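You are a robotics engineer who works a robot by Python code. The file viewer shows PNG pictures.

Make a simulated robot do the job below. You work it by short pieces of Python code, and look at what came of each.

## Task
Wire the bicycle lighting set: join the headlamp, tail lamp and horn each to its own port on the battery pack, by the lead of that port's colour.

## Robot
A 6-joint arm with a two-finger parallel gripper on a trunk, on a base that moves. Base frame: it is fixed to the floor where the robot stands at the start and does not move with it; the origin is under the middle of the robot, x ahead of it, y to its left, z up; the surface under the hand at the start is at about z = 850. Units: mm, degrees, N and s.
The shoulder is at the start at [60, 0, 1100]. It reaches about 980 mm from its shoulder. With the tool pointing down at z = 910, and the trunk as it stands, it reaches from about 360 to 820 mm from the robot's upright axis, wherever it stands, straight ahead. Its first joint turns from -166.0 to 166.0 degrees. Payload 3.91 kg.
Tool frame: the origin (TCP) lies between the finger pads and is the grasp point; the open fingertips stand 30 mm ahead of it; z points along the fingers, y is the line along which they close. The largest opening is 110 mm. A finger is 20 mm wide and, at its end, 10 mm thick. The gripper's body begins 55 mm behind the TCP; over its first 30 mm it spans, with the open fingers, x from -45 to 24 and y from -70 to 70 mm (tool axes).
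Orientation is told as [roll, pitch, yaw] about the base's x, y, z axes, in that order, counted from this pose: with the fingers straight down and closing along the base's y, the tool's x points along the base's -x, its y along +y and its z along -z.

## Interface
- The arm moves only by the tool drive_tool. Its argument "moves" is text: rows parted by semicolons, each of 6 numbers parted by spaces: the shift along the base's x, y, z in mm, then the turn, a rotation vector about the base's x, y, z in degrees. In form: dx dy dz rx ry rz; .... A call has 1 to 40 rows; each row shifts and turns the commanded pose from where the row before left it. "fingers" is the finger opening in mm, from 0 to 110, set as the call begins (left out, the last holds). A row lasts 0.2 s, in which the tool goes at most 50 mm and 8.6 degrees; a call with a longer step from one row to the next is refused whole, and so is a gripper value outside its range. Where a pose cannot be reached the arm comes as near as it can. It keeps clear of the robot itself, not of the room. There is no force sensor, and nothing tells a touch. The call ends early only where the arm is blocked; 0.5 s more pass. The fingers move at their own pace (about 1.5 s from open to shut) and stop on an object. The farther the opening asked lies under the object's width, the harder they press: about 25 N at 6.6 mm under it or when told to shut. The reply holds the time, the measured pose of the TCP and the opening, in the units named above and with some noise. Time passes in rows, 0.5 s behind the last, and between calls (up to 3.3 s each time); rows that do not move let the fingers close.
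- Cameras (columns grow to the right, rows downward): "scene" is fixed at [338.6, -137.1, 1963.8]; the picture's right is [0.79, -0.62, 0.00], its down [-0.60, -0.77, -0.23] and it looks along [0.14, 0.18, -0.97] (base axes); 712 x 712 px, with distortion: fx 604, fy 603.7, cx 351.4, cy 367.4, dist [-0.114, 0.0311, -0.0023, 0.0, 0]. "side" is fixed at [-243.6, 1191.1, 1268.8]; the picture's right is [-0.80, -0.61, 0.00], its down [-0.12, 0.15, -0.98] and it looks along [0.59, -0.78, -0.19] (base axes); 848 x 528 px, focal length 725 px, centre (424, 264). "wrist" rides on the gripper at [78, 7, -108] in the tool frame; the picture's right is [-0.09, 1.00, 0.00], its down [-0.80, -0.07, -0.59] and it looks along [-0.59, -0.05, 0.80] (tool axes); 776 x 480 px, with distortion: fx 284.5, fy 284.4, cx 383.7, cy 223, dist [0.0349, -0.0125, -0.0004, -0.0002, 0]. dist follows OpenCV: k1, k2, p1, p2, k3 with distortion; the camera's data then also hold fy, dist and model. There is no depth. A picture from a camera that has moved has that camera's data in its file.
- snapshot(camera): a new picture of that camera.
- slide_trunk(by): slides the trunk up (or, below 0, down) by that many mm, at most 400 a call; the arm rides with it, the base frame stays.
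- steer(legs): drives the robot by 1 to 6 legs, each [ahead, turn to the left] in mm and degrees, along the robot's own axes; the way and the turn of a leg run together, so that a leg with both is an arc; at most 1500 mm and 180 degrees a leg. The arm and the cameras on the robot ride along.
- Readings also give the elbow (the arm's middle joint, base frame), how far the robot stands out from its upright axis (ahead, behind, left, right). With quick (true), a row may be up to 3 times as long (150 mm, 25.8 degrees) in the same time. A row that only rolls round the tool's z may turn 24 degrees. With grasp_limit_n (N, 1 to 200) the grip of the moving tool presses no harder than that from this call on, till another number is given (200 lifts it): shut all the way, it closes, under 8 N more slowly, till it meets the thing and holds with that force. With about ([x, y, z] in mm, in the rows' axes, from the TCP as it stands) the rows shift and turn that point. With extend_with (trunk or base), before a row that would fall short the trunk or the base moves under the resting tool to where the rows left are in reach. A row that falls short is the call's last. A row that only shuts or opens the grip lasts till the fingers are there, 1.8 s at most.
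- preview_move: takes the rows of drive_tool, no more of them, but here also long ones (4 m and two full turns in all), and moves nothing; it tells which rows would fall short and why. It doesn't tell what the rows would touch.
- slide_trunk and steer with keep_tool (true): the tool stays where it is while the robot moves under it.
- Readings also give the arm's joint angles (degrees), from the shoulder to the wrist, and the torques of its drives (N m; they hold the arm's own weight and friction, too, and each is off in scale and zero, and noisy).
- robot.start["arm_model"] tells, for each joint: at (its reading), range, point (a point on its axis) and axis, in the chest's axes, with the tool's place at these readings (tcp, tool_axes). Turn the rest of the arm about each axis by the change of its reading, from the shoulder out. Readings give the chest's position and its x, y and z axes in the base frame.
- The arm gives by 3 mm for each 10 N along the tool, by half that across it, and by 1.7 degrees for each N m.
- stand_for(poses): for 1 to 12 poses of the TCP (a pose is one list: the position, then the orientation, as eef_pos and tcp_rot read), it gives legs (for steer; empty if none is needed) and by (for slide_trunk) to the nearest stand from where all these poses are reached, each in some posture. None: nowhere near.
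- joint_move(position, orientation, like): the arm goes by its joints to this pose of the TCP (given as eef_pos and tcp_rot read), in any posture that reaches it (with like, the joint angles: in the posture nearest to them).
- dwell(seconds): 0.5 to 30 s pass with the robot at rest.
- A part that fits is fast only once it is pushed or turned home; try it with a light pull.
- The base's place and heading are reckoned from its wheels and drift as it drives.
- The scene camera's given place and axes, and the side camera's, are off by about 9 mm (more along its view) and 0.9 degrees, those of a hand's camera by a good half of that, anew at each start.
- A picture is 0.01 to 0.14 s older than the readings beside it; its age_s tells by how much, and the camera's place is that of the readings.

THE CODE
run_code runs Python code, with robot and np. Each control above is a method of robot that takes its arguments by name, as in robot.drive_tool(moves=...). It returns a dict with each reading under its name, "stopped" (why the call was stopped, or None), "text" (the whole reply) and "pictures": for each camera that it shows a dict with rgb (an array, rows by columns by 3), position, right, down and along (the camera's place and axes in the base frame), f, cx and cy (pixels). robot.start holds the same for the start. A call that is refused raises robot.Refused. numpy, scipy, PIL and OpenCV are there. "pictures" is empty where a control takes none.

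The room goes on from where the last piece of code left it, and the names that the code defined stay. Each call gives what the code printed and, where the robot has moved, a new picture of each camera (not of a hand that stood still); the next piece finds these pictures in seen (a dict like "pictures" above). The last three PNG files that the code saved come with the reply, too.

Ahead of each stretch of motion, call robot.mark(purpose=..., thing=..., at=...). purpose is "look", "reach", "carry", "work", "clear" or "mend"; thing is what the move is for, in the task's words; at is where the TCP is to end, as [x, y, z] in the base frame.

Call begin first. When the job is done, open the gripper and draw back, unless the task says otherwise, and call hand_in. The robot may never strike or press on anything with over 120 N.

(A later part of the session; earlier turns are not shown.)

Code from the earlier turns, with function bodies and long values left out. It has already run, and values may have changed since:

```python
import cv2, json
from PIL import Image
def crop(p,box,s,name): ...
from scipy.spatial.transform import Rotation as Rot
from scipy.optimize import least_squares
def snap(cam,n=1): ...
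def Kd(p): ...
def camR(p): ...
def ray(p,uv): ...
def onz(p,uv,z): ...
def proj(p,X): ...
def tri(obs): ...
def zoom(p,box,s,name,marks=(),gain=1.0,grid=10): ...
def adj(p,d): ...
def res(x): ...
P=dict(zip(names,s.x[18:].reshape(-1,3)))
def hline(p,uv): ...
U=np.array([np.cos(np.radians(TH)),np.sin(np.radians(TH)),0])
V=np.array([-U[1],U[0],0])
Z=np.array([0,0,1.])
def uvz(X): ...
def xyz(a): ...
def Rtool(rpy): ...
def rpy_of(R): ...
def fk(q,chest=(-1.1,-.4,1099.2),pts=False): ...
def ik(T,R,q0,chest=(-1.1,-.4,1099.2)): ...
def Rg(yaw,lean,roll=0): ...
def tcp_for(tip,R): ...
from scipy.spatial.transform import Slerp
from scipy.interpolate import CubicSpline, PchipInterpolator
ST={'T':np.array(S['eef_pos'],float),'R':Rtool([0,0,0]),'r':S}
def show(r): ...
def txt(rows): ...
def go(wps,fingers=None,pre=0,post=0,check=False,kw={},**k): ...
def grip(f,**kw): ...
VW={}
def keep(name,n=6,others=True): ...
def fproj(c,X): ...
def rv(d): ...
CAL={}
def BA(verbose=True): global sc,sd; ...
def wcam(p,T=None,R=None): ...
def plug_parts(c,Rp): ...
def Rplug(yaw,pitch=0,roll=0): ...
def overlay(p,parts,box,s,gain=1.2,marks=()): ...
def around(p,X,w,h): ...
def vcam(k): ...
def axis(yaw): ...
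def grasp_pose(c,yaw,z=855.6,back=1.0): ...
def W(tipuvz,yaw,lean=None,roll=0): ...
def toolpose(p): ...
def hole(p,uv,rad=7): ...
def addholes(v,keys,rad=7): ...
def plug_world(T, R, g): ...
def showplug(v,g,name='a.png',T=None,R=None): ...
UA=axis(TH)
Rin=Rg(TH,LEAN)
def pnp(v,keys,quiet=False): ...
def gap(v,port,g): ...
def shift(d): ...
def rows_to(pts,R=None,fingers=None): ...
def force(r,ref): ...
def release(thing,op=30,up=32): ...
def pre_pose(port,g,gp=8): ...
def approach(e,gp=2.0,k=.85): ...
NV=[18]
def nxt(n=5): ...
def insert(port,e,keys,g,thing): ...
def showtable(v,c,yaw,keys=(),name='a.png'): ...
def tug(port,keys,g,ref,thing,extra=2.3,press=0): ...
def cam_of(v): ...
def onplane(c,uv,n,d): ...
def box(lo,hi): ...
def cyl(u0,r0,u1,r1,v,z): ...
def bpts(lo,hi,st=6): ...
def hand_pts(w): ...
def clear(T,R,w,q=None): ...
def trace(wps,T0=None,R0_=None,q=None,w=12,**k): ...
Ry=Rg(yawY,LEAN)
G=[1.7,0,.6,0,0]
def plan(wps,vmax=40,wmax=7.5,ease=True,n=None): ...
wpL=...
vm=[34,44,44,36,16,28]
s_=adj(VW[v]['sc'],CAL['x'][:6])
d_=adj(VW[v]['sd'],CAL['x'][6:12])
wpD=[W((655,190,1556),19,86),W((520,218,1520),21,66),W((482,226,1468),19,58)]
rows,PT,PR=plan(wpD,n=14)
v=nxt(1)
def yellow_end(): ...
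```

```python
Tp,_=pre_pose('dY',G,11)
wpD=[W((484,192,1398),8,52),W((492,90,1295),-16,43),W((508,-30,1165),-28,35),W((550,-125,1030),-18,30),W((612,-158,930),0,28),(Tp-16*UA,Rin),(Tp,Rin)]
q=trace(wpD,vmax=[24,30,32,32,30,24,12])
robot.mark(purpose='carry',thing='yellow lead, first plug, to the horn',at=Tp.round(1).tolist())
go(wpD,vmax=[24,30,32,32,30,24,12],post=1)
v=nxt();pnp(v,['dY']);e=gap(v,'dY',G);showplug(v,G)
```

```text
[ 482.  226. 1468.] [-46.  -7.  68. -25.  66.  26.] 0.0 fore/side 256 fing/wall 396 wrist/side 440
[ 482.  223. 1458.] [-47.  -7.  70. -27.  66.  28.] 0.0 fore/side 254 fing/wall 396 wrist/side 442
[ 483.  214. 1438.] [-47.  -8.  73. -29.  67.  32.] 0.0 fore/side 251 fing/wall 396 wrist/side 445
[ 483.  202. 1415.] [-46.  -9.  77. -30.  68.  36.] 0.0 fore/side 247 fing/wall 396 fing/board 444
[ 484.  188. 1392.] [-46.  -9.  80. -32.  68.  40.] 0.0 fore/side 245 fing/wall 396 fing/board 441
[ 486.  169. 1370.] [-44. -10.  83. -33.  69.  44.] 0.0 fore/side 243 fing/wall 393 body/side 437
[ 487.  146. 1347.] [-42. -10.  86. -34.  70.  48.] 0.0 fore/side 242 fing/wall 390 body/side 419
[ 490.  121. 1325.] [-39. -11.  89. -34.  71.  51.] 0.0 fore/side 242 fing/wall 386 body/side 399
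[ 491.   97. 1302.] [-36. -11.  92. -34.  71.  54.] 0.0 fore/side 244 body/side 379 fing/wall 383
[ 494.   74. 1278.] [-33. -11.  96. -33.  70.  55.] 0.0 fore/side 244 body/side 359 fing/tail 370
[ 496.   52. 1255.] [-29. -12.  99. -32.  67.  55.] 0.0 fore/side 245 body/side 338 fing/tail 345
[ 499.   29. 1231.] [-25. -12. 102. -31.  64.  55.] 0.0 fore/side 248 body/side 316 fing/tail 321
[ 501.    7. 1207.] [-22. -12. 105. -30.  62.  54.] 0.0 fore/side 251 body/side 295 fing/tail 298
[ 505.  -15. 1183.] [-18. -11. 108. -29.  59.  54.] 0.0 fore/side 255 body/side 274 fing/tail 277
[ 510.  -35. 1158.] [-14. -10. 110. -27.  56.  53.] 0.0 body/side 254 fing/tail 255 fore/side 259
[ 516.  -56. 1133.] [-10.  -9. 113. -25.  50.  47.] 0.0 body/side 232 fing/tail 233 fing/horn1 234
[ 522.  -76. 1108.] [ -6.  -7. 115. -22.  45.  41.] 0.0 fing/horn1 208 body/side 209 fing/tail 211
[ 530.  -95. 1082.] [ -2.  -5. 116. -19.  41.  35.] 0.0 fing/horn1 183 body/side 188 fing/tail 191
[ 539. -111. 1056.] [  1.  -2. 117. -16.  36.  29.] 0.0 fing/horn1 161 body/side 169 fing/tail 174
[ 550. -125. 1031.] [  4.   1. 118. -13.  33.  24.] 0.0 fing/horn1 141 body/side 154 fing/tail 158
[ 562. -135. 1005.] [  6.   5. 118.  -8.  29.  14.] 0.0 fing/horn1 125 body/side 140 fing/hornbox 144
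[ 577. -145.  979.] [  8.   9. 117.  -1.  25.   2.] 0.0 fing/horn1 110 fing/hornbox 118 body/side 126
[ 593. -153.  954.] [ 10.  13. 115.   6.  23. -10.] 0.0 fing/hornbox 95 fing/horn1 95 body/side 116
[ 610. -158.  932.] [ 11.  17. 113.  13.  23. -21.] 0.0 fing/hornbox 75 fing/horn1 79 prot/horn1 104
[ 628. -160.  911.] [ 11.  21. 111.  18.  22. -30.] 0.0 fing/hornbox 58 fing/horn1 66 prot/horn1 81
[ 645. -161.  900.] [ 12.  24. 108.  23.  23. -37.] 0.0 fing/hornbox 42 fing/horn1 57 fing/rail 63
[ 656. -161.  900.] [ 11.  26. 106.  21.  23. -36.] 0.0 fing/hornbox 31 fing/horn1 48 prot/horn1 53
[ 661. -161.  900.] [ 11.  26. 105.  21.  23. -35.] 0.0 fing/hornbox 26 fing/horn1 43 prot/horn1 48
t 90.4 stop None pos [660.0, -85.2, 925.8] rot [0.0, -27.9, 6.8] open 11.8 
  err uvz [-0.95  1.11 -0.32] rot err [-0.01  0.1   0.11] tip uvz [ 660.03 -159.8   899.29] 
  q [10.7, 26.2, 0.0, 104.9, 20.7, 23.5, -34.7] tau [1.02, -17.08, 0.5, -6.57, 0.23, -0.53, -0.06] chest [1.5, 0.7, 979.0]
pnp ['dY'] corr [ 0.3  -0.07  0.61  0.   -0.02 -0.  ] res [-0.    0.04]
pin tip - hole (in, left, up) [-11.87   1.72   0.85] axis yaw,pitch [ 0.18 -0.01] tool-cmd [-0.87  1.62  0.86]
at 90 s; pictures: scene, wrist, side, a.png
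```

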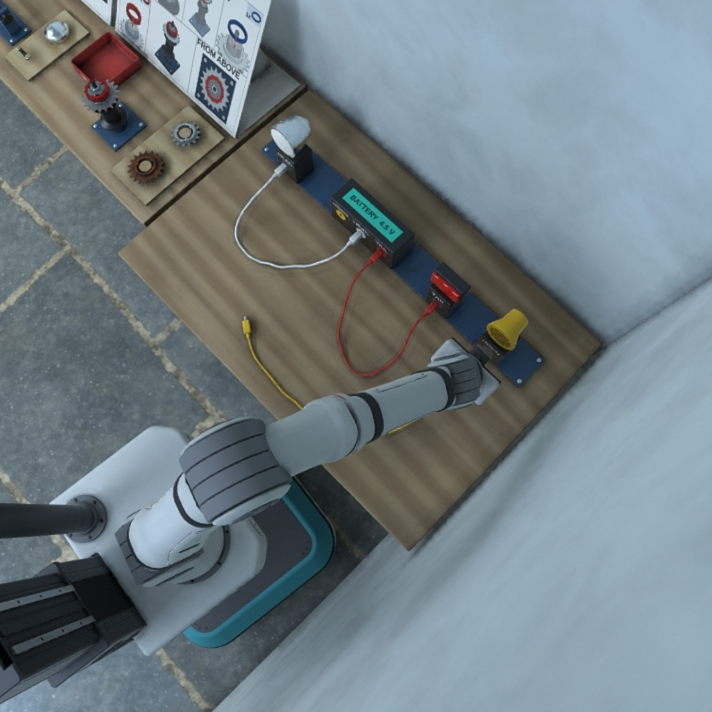

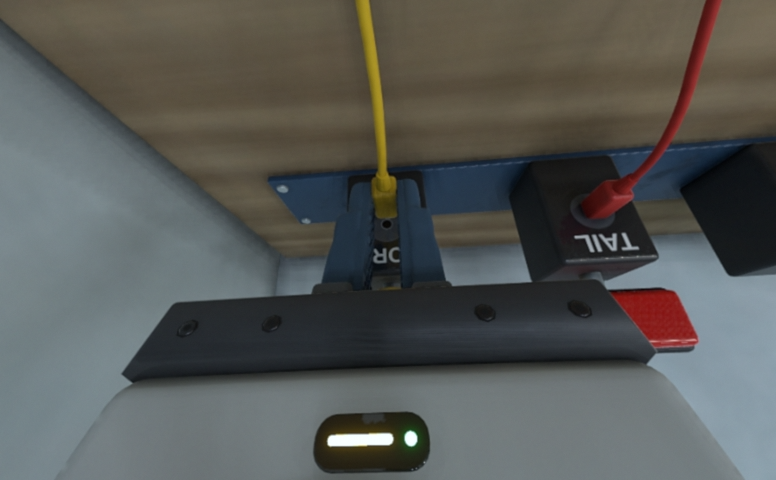

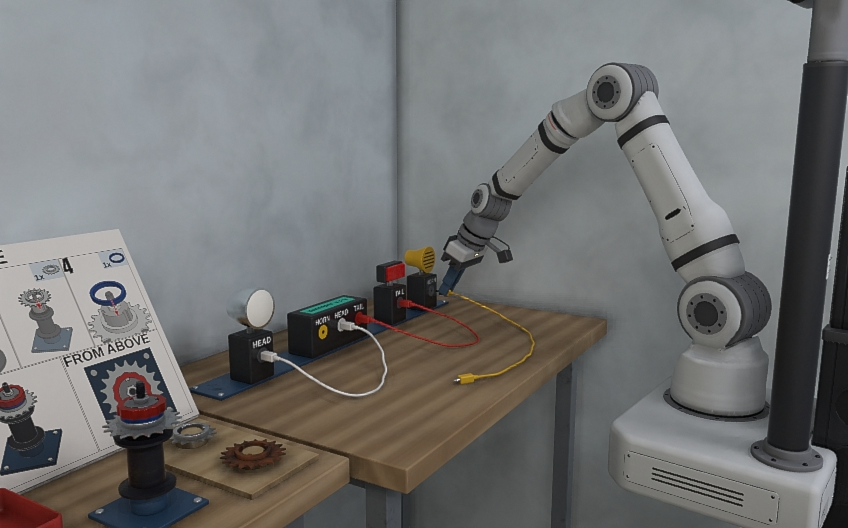

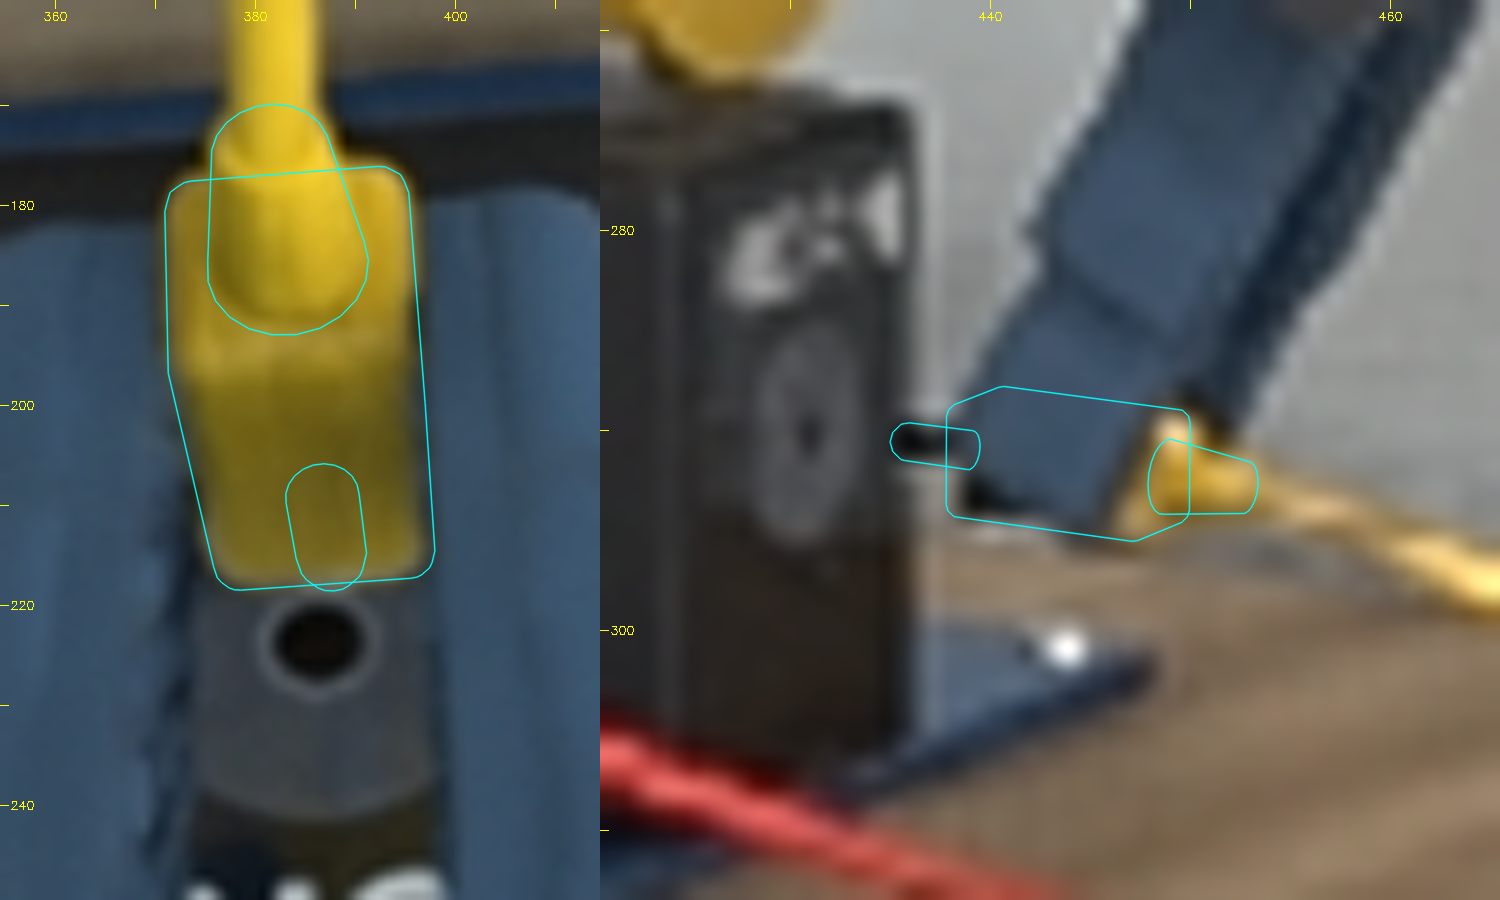

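```python
G=[1.2,0,.5,0,0]
REFV={}
def setref(v,face,top):
    c=wcam(VW[v],*VW[v]['pnp']);n=np.array([UA[0],UA[1],0]);d=P['bR']@n+.3
    X=[onplane(c,u,n,d) for u in face]+[onz(c,u,857) for u in top]
    REFV.update(v=v,uv=np.array(list(face)+list(top),float),X=np.array(X),c=c,n=[n]*len(face)+[Z]*len(top))
pnp0=pnp
def pnp(v,keys,quiet=False):
    if keys!='ref': return pnp0(v,keys,quiet)
    p=VW[v];T0,R0_=toolpose(p);T,R=T0,R0_;g1=cv2.cvtColor(p['rgb'],cv2.COLOR_RGB2GRAY).astype(np.float32);g0=cv2.cvtColor(VW[REFV['v']]['rgb'],cv2.COLOR_RGB2GRAY).astype(np.float32)
    for it in range(2):
        c=wcam(p,T,R);obs=[]
        for X,n in zip(REFV['X'],REFV['n']):
            a=np.cross(n,V);a/=np.linalg.norm(a);b=np.cross(n,a);gg=np.arange(-32,33)*.25
            Q=X+gg[:,None,None]*a+gg[None,:,None]*b
            m0=proj(REFV['c'],Q.reshape(-1,3)).reshape(65,65,2).astype(np.float32);m1=proj(c,Q.reshape(-1,3)).reshape(65,65,2).astype(np.float32)
            if m1[...,0].min()<0 or m1[...,0].max()>775: continue
            A=cv2.remap(g0,m0[...,0],m0[...,1],cv2.INTER_CUBIC);B=cv2.remap(g1,m1[...,0],m1[...,1],cv2.INTER_CUBIC)
            r=cv2.matchTemplate(B,A[12:-12,12:-12],cv2.TM_CCOEFF_NORMED);iy,ix=np.unravel_index(r.argmax(),r.shape)
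            if r.max()<.85 or min(ix,iy)==0 or max(ix,iy)==24: continue
            fy=iy+.5*(r[iy-1,ix]-r[iy+1,ix])/(r[iy-1,ix]-2*r[iy,ix]+r[iy+1,ix]);fx=ix+.5*(r[iy,ix-1]-r[iy,ix+1])/(r[iy,ix-1]-2*r[iy,ix]+r[iy,ix+1])
            obs.append((X,proj(c,X+(fy-12)*.25*a+(fx-12)*.25*b)))
        def f(x):
            T=T0+x[:3];R=rv(x[3:])@R0_;cam=(T+R@CAL['hp'],R@CAL['hR'],p)
            return np.r_[np.ravel([(fproj(cam,X)-u)/.2 for X,u in obs]),x[:3]/.7,x[3:]/.12]
        s=least_squares(f,np.zeros(6),loss='soft_l1');T=T0+s.x[:3];R=rv(s.x[3:])@R0_
    p['pnp']=(T,R);print('ref pnp',len(obs),'corr',s.x,'rms',round(float(np.std(s.fun[:-6]*.2)),2));return T,R
setref(v,[(585,241),(603,243),(625,242),(386,255)],[(283,189),(306,221)])
e=gap(v,'dY',G)
approach(e,gp=2.8,k=.7)
v=nxt();pnp(v,'ref');e=gap(v,'dY',G);showplug(v,G)
```

```text
pin tip - hole (in, left, up) [-12.37   1.72   0.75] axis yaw,pitch [ 0.18 -0.01] tool-cmd [-0.87  1.62  0.86]
t 91.3 stop None pos [669.8, -86.6, 924.2] rot [0.0, -27.9, 6.8] open 11.8 
  err uvz [-0.94 -0.22 -1.29] rot err [-0.01  0.1   0.11] tip uvz [ 669.61 -162.3   897.69] 
  q [10.7, 27.4, 0.0, 103.1, 20.3, 24.1, -34.2] tau [0.03, -17.36, 0.65, -6.69, 0.17, -0.53, 0.04] chest [1.5, 0.7, 979.0]
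ref pnp 6 corr [-0.15 -0.19  0.58 -0.03  0.01  0.  ] rms 0.03
pin tip - hole (in, left, up) [-3.71 -1.48 -0.43] axis yaw,pitch [ 0.14 -0.06] tool-cmd [-1.76 -0.36  0.33]
at 91 s; pictures: scene, wrist, side, a.png
```

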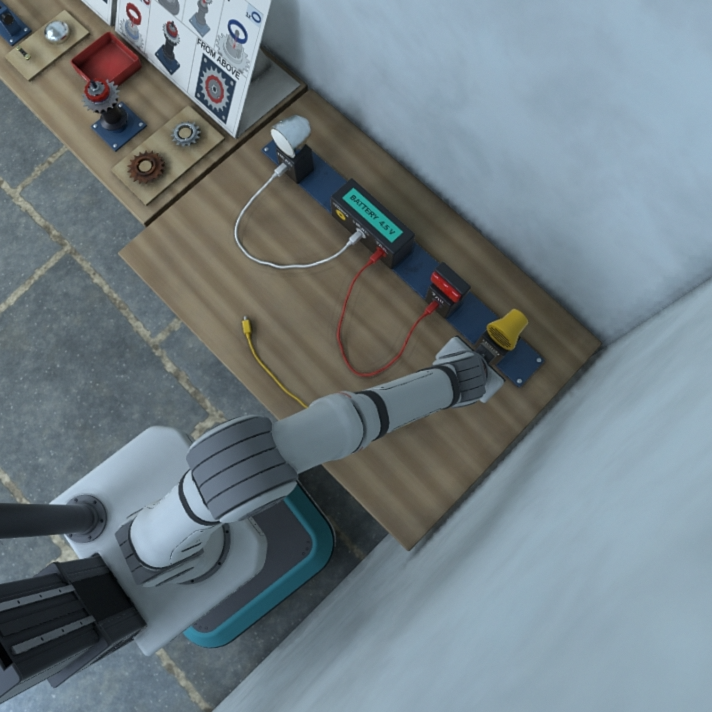

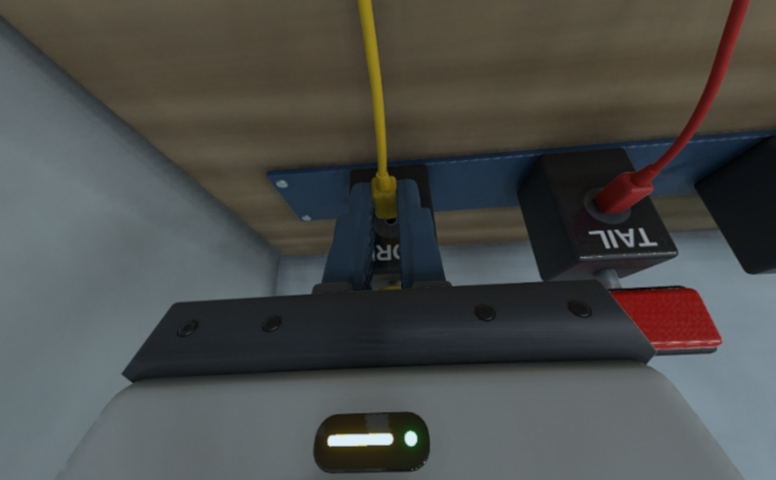

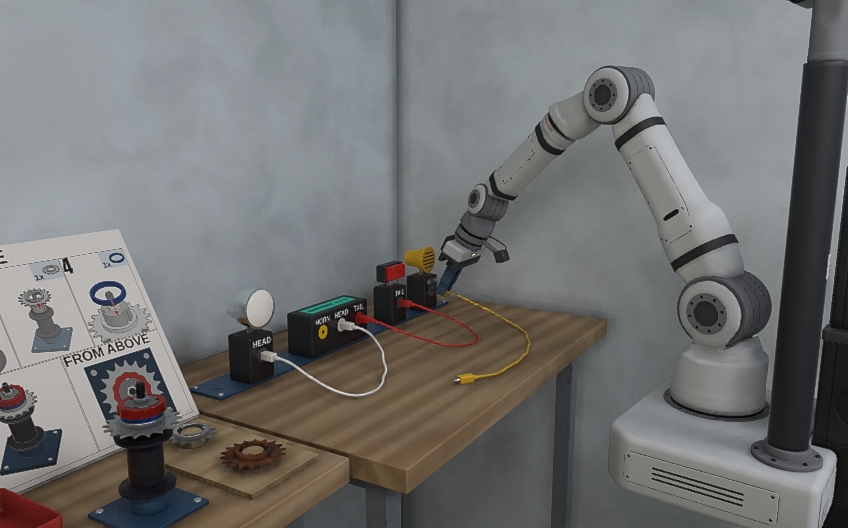

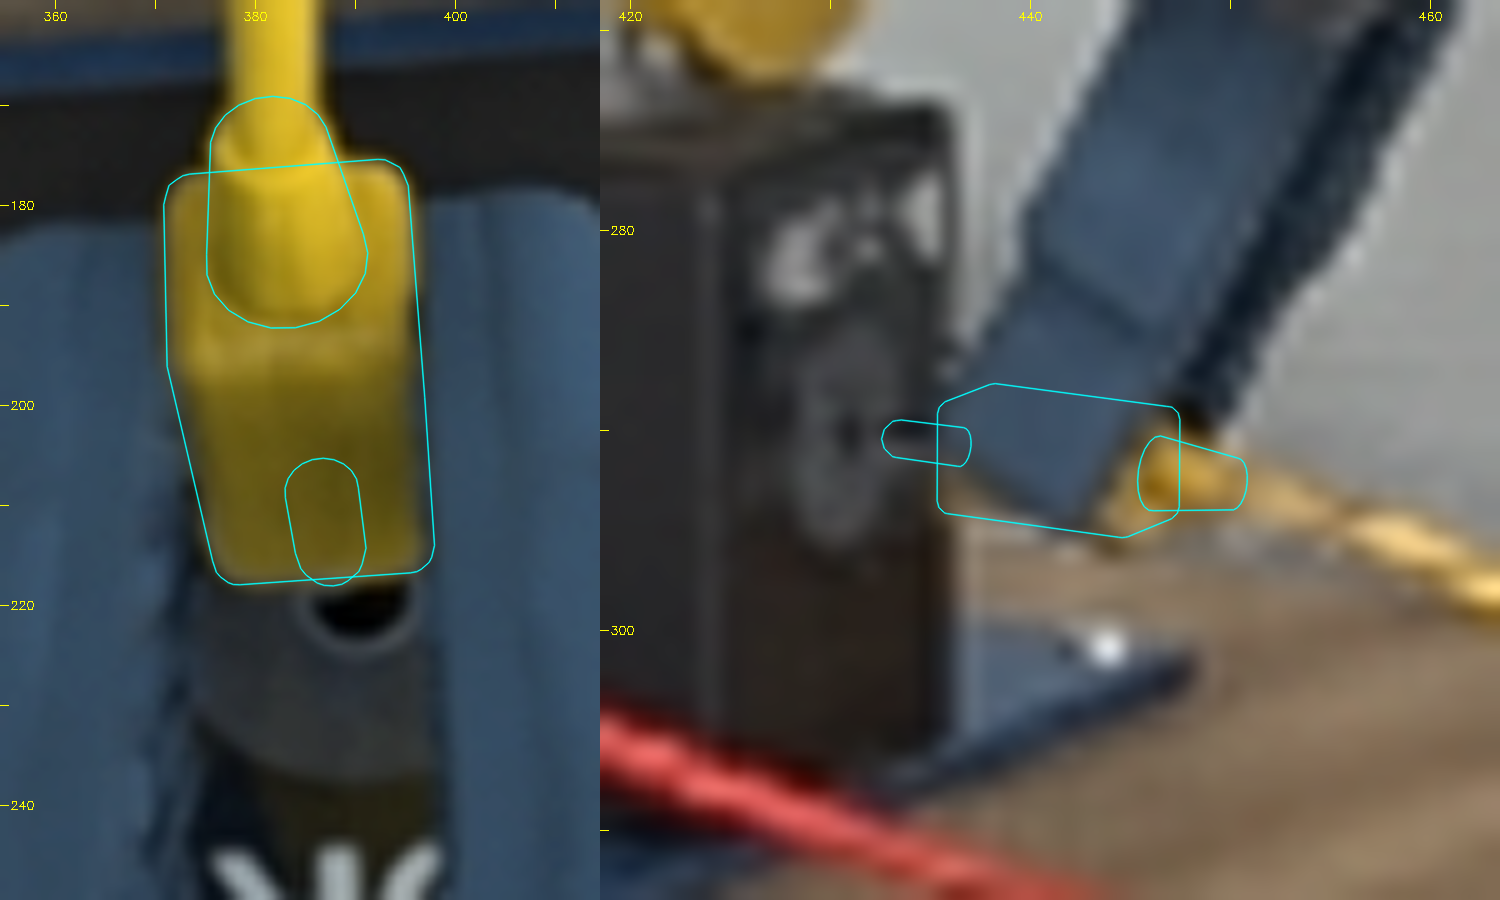

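```python
e3,ref=insert('dY',e+np.array([.5,-.1,0]),'ref',G,'push the yellow plug into the horn')
```

```text
t 92.4 stop None pos [678.1, -83.7, 925.7] rot [0.1, -27.3, 6.7] open 11.8 
  err uvz [-2.08  0.43 -0.02] rot err [0.01 0.71 0.06] tip uvz [ 677.9  -160.34  899.04] 
  q [10.2, 28.4, 0.0, 101.0, 18.3, 25.4, -31.8] tau [-1.19, -19.56, 0.45, -9.68, 0.6, -1.83, 0.01] chest [-0.8, 0.6, 980.2]
ref pnp 6 corr [-0.5  -0.26  0.47 -0.06 -0.02  0.05] rms 0.03
pin tip - hole (in, left, up) [ 4.48  0.22 -0.07] axis yaw,pitch [ 0.17 -0.61] tool-cmd [-3.03  0.02  0.83]
force by the tool (in, left, up) [6.4  0.46 2.12]
t 93.3 stop None pos [683.5, -83.5, 926.8] rot [0.3, -26.8, 6.7] open 11.8 
  err uvz [-7.49 -0.01  1.08] rot err [0.12 1.22 0.15] tip uvz [ 683.06 -160.65  900.02] 
  q [10.0, 29.4, 0.0, 99.3, 17.0, 26.7, -30.3] tau [-3.58, -21.13, 0.62, -14.79, 1.29, -4.27, 0.06] chest [-1.8, -0.2, 979.2]
ref pnp 6 corr [ 0.    0.    0.13 -0.09 -0.03 -0.03] rms 0.05
pin tip - hole (in, left, up) [ 9.74  0.17 -0.13] axis yaw,pitch [ 0.17 -1.11] tool-cmd [-8.33 -0.07  1.1 ]
force by the tool (in, left, up) [19.73  0.97  2.48]
at 93 s; pictures: scene, wrist, side, a.png
```

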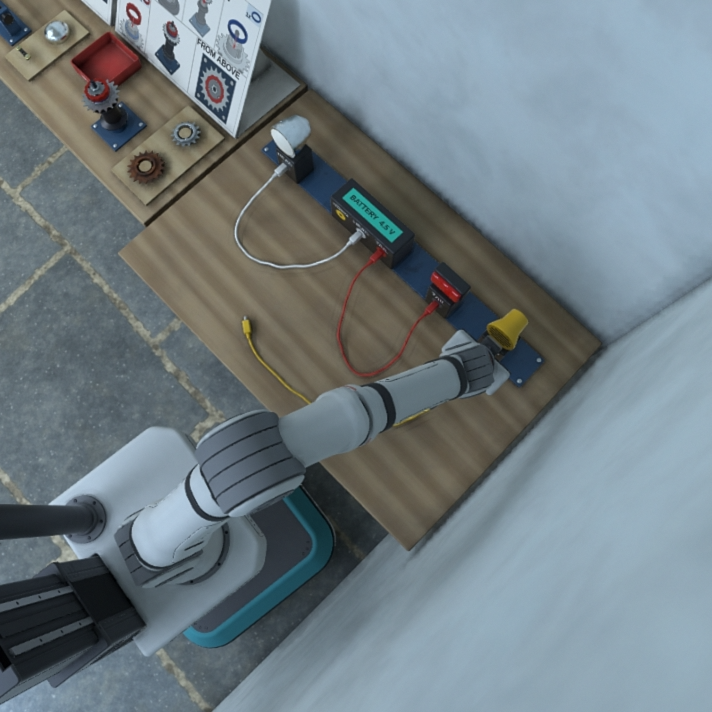

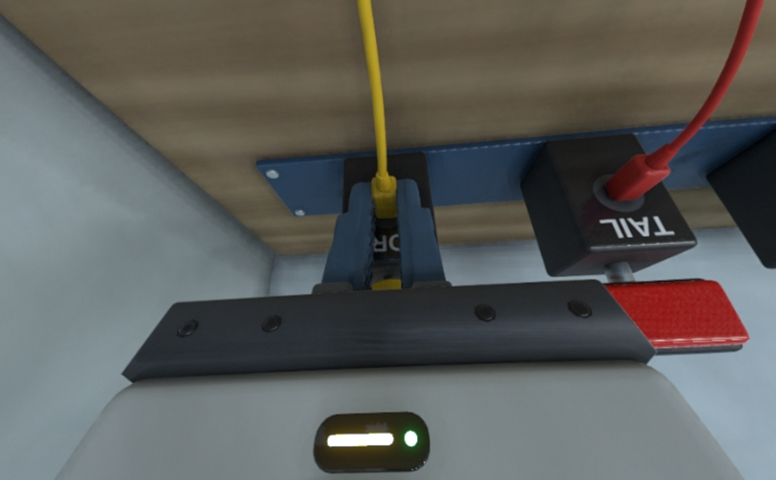

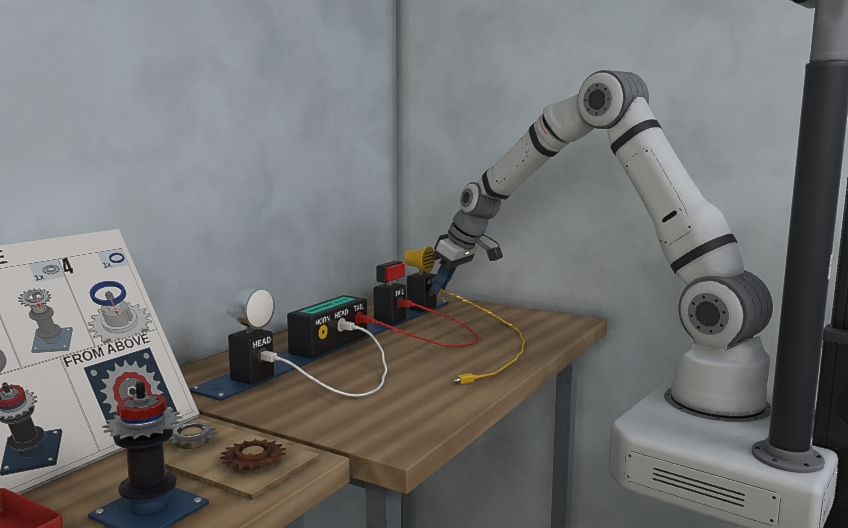

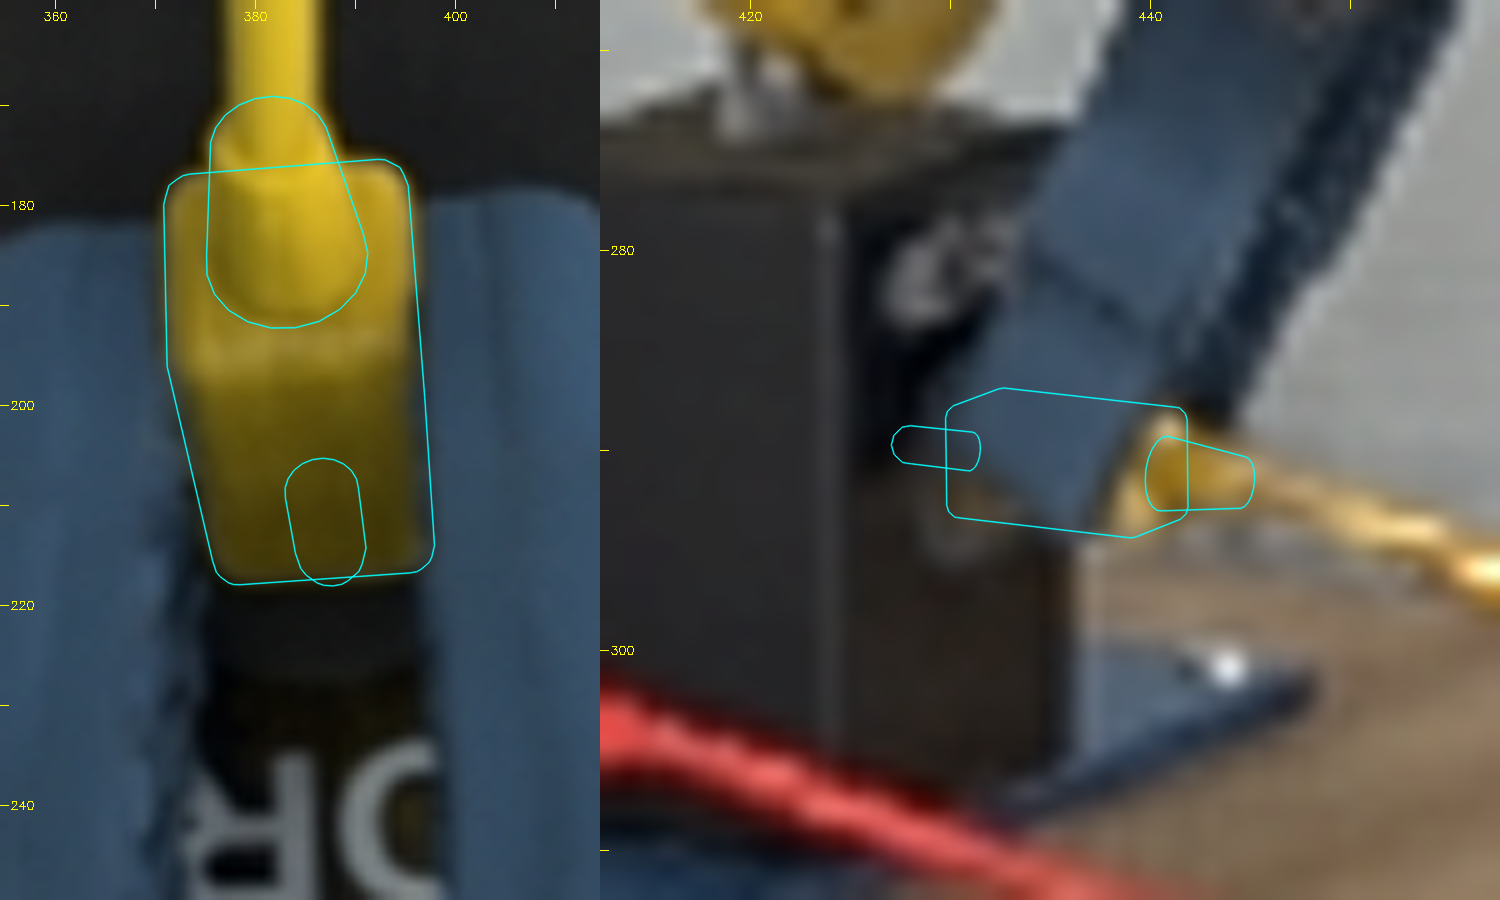

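```python
e=tug('dY','ref',G,ref,'try the yellow plug with a light pull',extra=1.6)
v=str(NV[0]);p=VW[v];d_=adj(p['sd'],CAL['x'][6:12]);s_=adj(p['sc'],CAL['x'][:6])
c,er=tri([(s_,(246.3,327.2)),(d_,(466,378.3))]);print(uvz(c),er)
c=onz(s_,(246.3,327.2),856.9)
Image.fromarray(np.hstack([overlay(k,plug_parts(c,Rplug(62))[:3],around(k,c,44,44),16,gain=1.4) for k in (s_,d_)])).save('a.png')
```

```text
t 94.1 stop None pos [683.1, -83.3, 926.0] rot [0.0, -27.7, 6.6] open 11.8 
  err uvz [2.07 0.26 0.28] rot err [-0.03  0.3  -0.09] tip uvz [ 683.1  -160.59  899.44] 
  q [10.1, 28.7, 0.0, 100.6, 18.4, 25.1, -31.8] tau [0.92, -20.58, 0.37, -7.14, 0.13, -0.44, 0.02] chest [-0.0, -1.8, 979.0]
ref pnp 6 corr [-0.57 -0.31  0.18 -0.08 -0.04  0.09] rms 0.07
pin tip - hole (in, left, up) [ 9.77  0.22 -0.03] axis yaw,pitch [ 0.07 -0.2 ] tool-cmd [1.2  0.16 0.61]
force by the tool (in, left, up) [-3.56 -0.46  5.04]
[415.33 199.55 856.28] [0.4, 0.4]
at 94 s; pictures: scene, wrist, side, a.png
```

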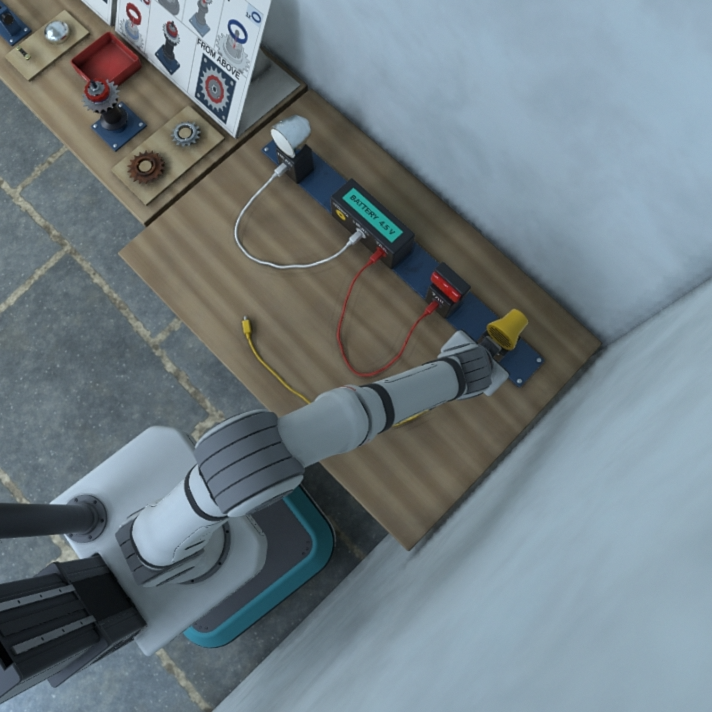

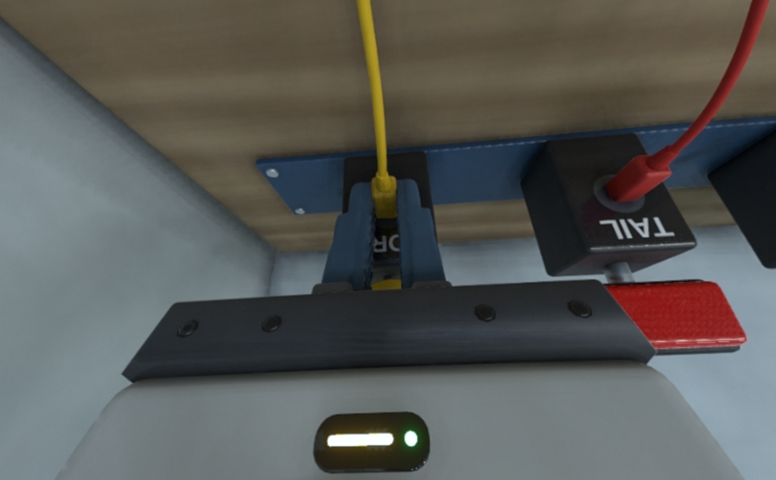

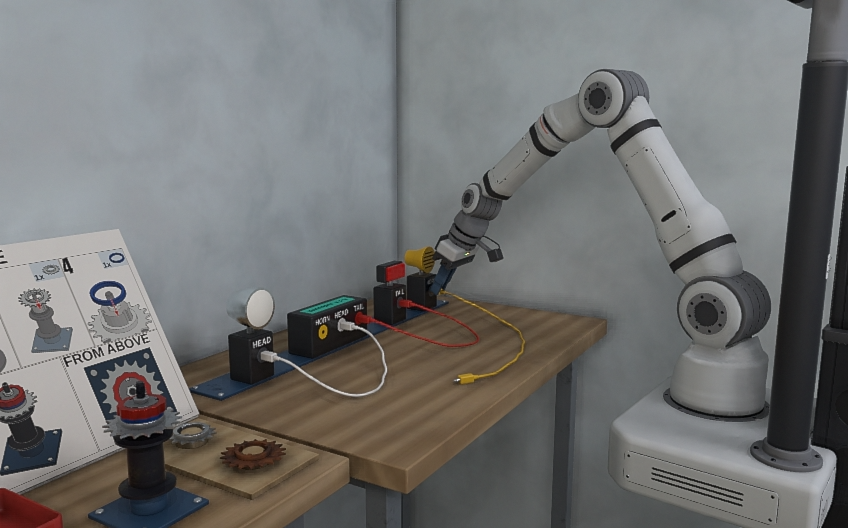

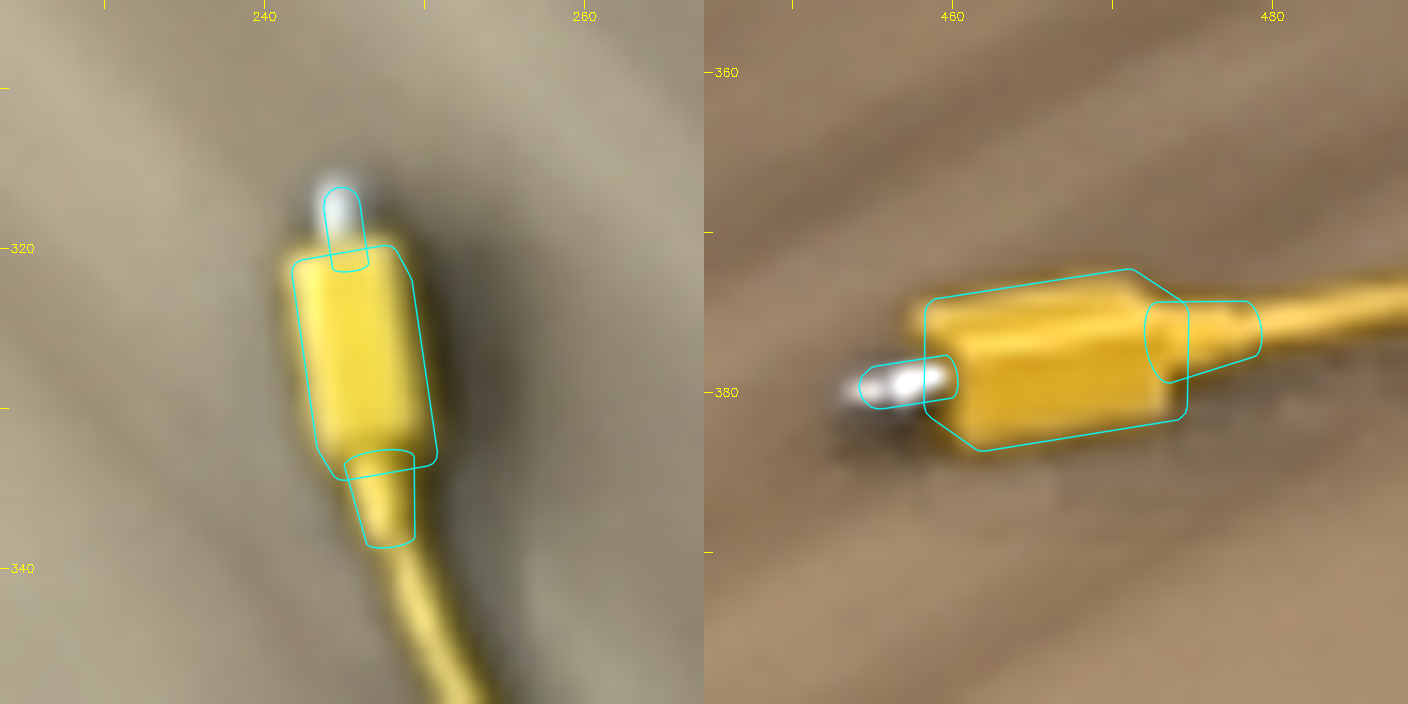

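```python
yawW=61;P['Y1b']=c+1.3*axis(61)+.4*axis(151);print(uvz(P['Y1b']))
Tg,R=grasp_pose(P['Y1b'],yawW);Tpre=Tg+30*Z-10*axis(yawW)
wp=[W((590,-40,965),26),W((480,120,950),52),(Tpre,R)]
q=trace(wp+[(Tg,R)],ST['T']-32*ST['R'][:,2],ST['R'],w=30,vmax=44)
Tp,_=pre_pose('bY',[1,0,.5],10)
wpC=[W((426,212,890),58),W((500,245,955),36),W((590,232,950),14),(Tp-20*UA+6*Z,Rin),(Tp,Rin)]
print();q=trace(wpC,Tg,R,q,vmax=30)
```

```text
[415.39 200.47 856.9 ]
[ 666. -161.  927.] [ 11.  25. 102.  18.  27. -31.] 0.0 fing/hornbox 21 fing/horn1 26 body/horn1 54
[ 657. -145.  935.] [ 10.  23. 104.  19.  28. -34.] 0.0 fing/hornbox 30 fing/horn1 33 fing/horn2 62
[ 638. -116.  948.] [  8.  19. 108.  21.  29. -38.] 0.0 fing/horn1 50 fing/hornbox 50 fing/tail 65
[616. -81. 960.] [  6.  15. 111.  23.  30. -43.] 0.0 fing/horn1 75 fing/hornbox 80 fing/tail 81
[594. -46. 965.] [  3.  11. 115.  26.  31. -48.] 0.0 fing/tail 92 fing/tailbox 95 fing/horn1 111
[570. -10. 964.] [ -0.   9. 119.  28.  31. -52.] 0.0 fing/tail 113 fing/tailbox 114 body/tail 145
[547.  28. 962.] [ -4.   6. 123.  30.  30. -56.] 0.0 fing/tailbox 135 fing/tail 136 fing/batt 154
[522.  64. 959.] [ -8.   4. 126.  32.  30. -59.] 0.0 fing/batt 159 fing/tailbox 164 fing/tail 165
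[497.  98. 954.] [-12.   2. 129.  34.  30. -63.] 0.0 fing/batt 176 body/tail 197 fing/tailbox 199
[472. 129. 947.] [-16.   1. 132.  36.  29. -65.] 0.0 fing/batt 200 body/batt 220 fing/rail 221
[439. 158. 929.] [-21.  -0. 137.  39.  25. -68.] 0.0 fing/batt 231 body/batt 240 fing/rail 244
[413. 182. 902.] [-26.   1. 141.  48.  20. -76.] 0.0 body/batt 255 fing/batt 256 fing/rail 261
[410. 195. 875.] [-28.   6. 142.  61.  17. -89.] 0.0 body/batt 252 fing/batt 259 fing/rail 260
[415. 200. 856.] [ -29.    9.  142.   72.   15. -100.] 0.0 body/batt 246 fing/batt 255 fing/rail 255

[415. 200. 856.] [ -29.    9.  142.   72.   15. -100.] 0.0 body/batt 246 body/rail 261 fing/batt 262
[418. 204. 869.] [-30.   8. 141.  63.  15. -89.] 0.0 body/batt 245 fing/batt 259 fing/rail 260
[426. 212. 891.] [-31.   6. 138.  49.  16. -72.] 0.0 body/batt 241 fing/batt 251 fing/rail 254
[443. 225. 916.] [-34.   4. 134.  30.  17. -45.] 0.0 fing/batt 234 body/batt 237 fing/rail 243
[465. 238. 939.] [-36.   5. 129.  13.  19. -21.] 0.0 fing/batt 213 body/batt 229 fing/rail 230
[490. 245. 954.] [-37.   7. 124.   2.  22.  -4.] 0.0 fing/batt 190 fing/rail 215 body/batt 219
[517. 243. 955.] [-36.   9. 120.  -6.  23.  10.] 0.0 fing/batt 165 fing/rail 193 fing/lamp 198
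[549. 238. 953.] [-36.  13. 115. -13.  25.  22.] 0.0 fing/batt 135 fing/rail 168 fing/lamp 170
[581. 234. 951.] [-35.  17. 110. -19.  27.  33.] 0.0 fing/batt 105 fing/rail 143 fing/lamp 146
[606. 230. 941.] [-34.  20. 107. -22.  29.  39.] 0.0 fing/batt 80 fing/rail 120 fing/lamp 130
[627. 227. 917.] [-33.  25. 104. -25.  28.  45.] 0.0 fing/batt 59 fing/rail 88 body/batt 109
[648. 225. 903.] [-33.  28. 101. -26.  28.  47.] 0.0 fing/batt 38 fing/rail 64 body/batt 86
[662. 225. 900.] [-32.  30.  99. -25.  28.  45.] 0.0 fing/batt 25 fing/rail 54 body/batt 74
at 94 s; pictures: none, as the robot has not moved
```

```python
release('yellow plug in the horn')
robot.mark(purpose='reach',thing='yellow lead, second plug',at=Tg.round(1).tolist())
go(wp,vmax=44)
v=nxt();showtable(v,P['Y1b'],yawW)
```

```text
t 96.4 stop None pos [666.3, -83.3, 957.4] rot [0.0, -27.9, 6.7] open 29.8 
  err uvz [0.4  2.21 3.43] rot err [-0.01  0.1   0.01] tip uvz [ 666.5  -158.65  930.89] 
  q [10.6, 24.5, 0.0, 102.1, 17.3, 27.8, -30.8] tau [0.37, -17.16, 0.53, -7.06, 0.09, -0.42, 0.01] chest [0.7, 1.2, 979.6]
t 99.7 stop None pos [377.2, 223.0, 913.6] rot [0.2, -28.0, 60.8] open 29.8 
  err uvz [-0.65 -1.49  1.51] rot err [ 0.09  0.15 -0.11] tip uvz [408.3  190.05 887.11] 
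  q [-26.9, 3.3, 0.0, 141.6, 54.3, 19.0, -83.6] tau [0.28, -8.39, 0.52, -5.69, 0.23, -0.1, -0.01] chest [0.8, 1.3, 979.6]
plug from tip [ 12.91   0.27 -30.91] tool-cmd [-0.86 -1.79  2.19]
at 100 s; pictures: scene, wrist, side, a.png
```

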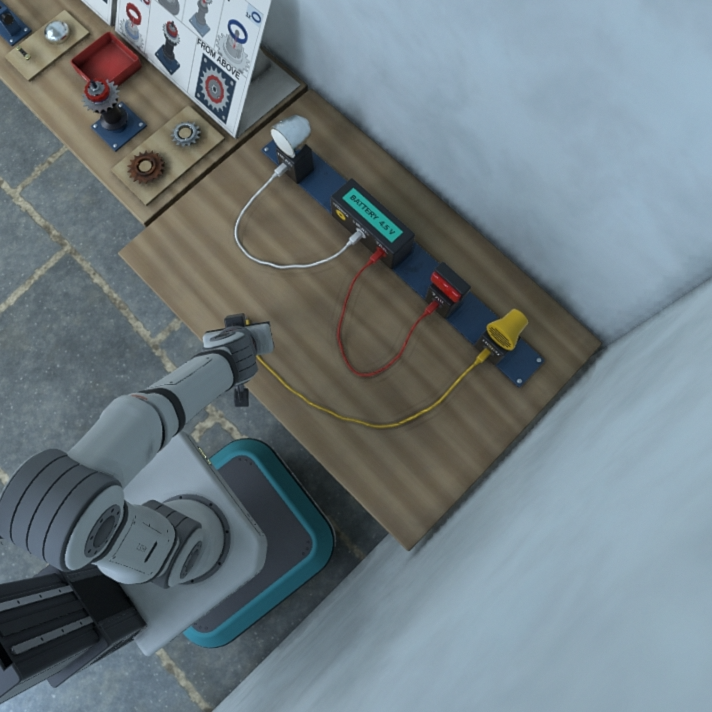

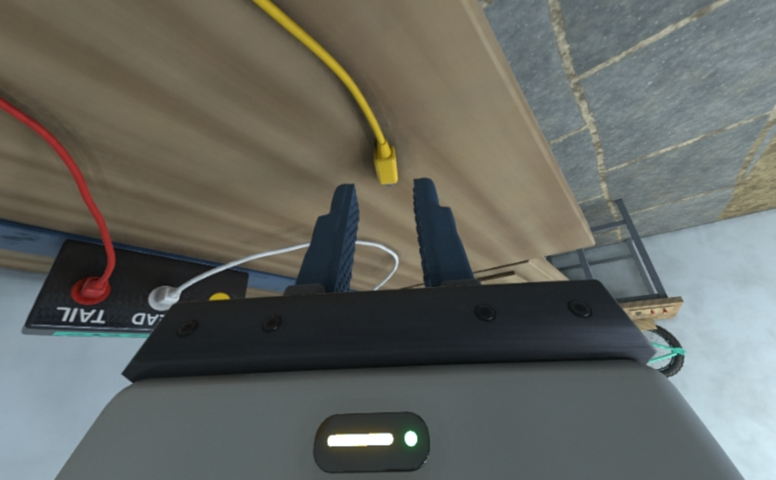

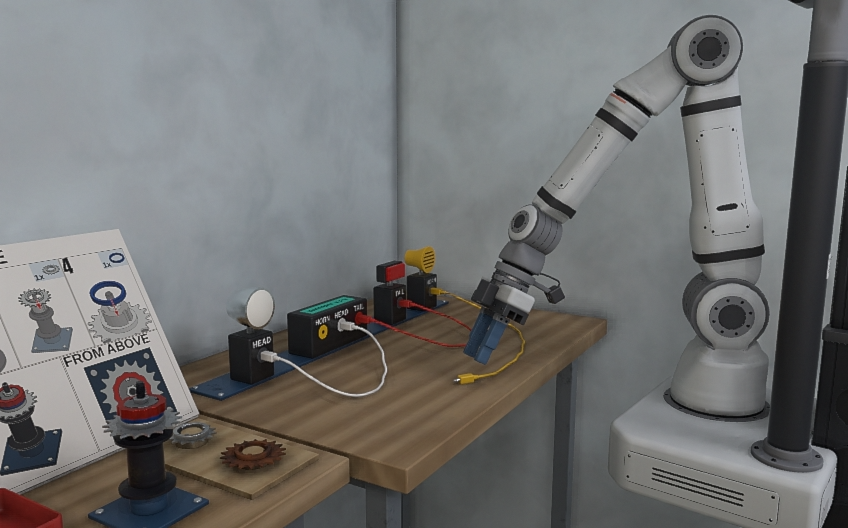

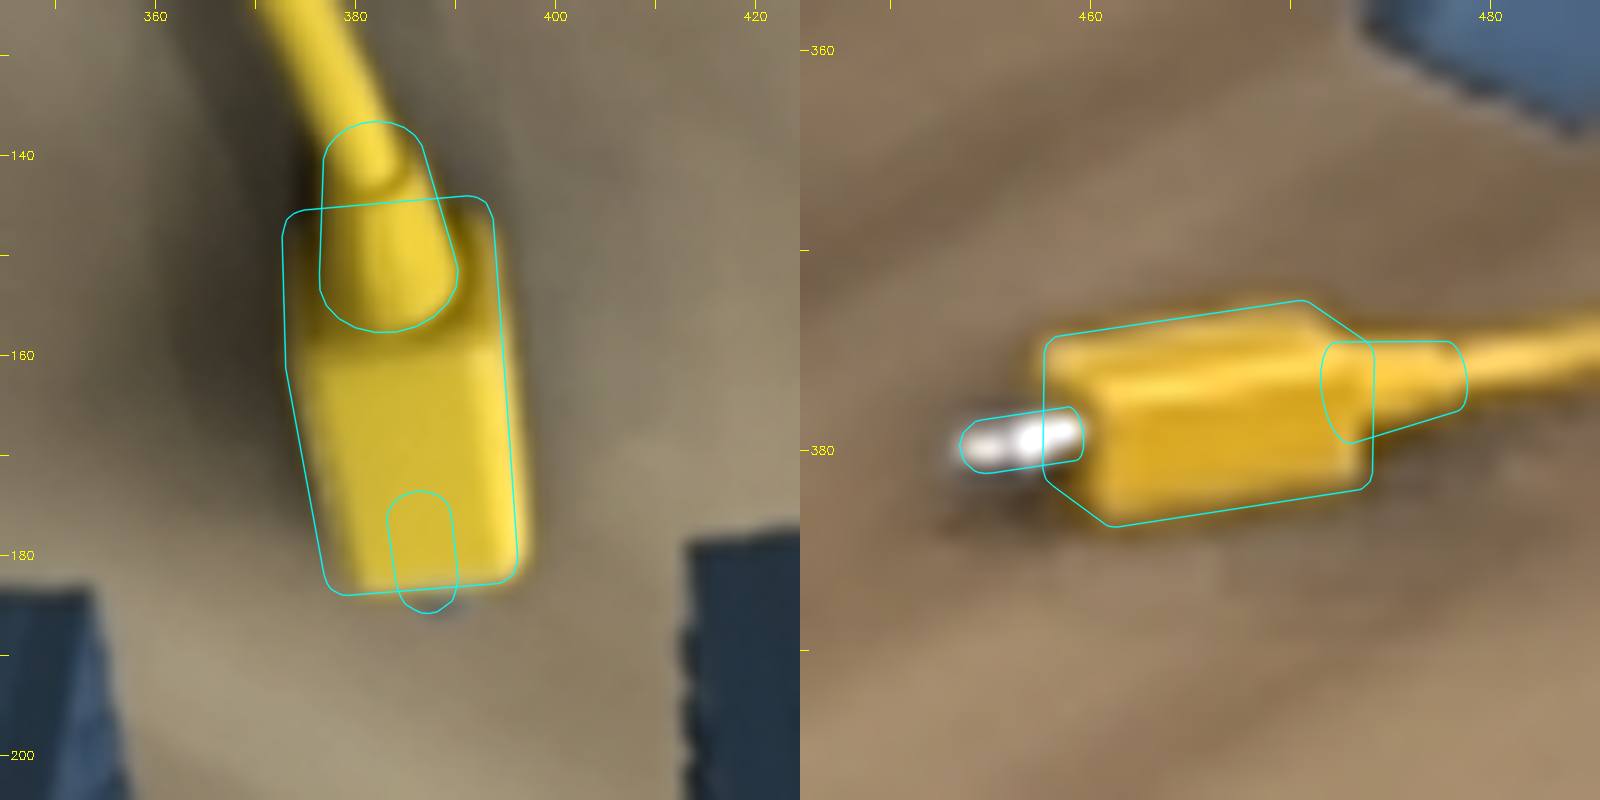

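```python
yawW=61.7;c=P['Y1b']+.6*axis(yawW+90)+.2*axis(yawW)
Tg,R=grasp_pose(c,yawW,z=855.1,back=0.3)
go([(Tg,R)],fingers=26,vmax=18)
v=nxt();showtable(v,c,yawW)
```

```text
t 100.9 stop None pos [384.2, 233.5, 883.2] rot [0.1, -28.0, 61.6] open 25.9 
  err uvz [ 1.52 -0.97  1.61] rot err [ 0.04  0.08 -0.05] tip uvz [416.33 199.77 856.71] 
  q [-28.1, 9.3, 0.0, 141.5, 71.2, 16.0, -100.8] tau [0.79, -9.64, 0.46, -4.67, 0.22, 0.16, 0.01] chest [0.7, 1.2, 979.6]
plug from tip [-0.05  0.41 -0.37] tool-cmd [ 0.56 -0.01  2.15]
at 101 s; pictures: scene, wrist, side, a.png
```

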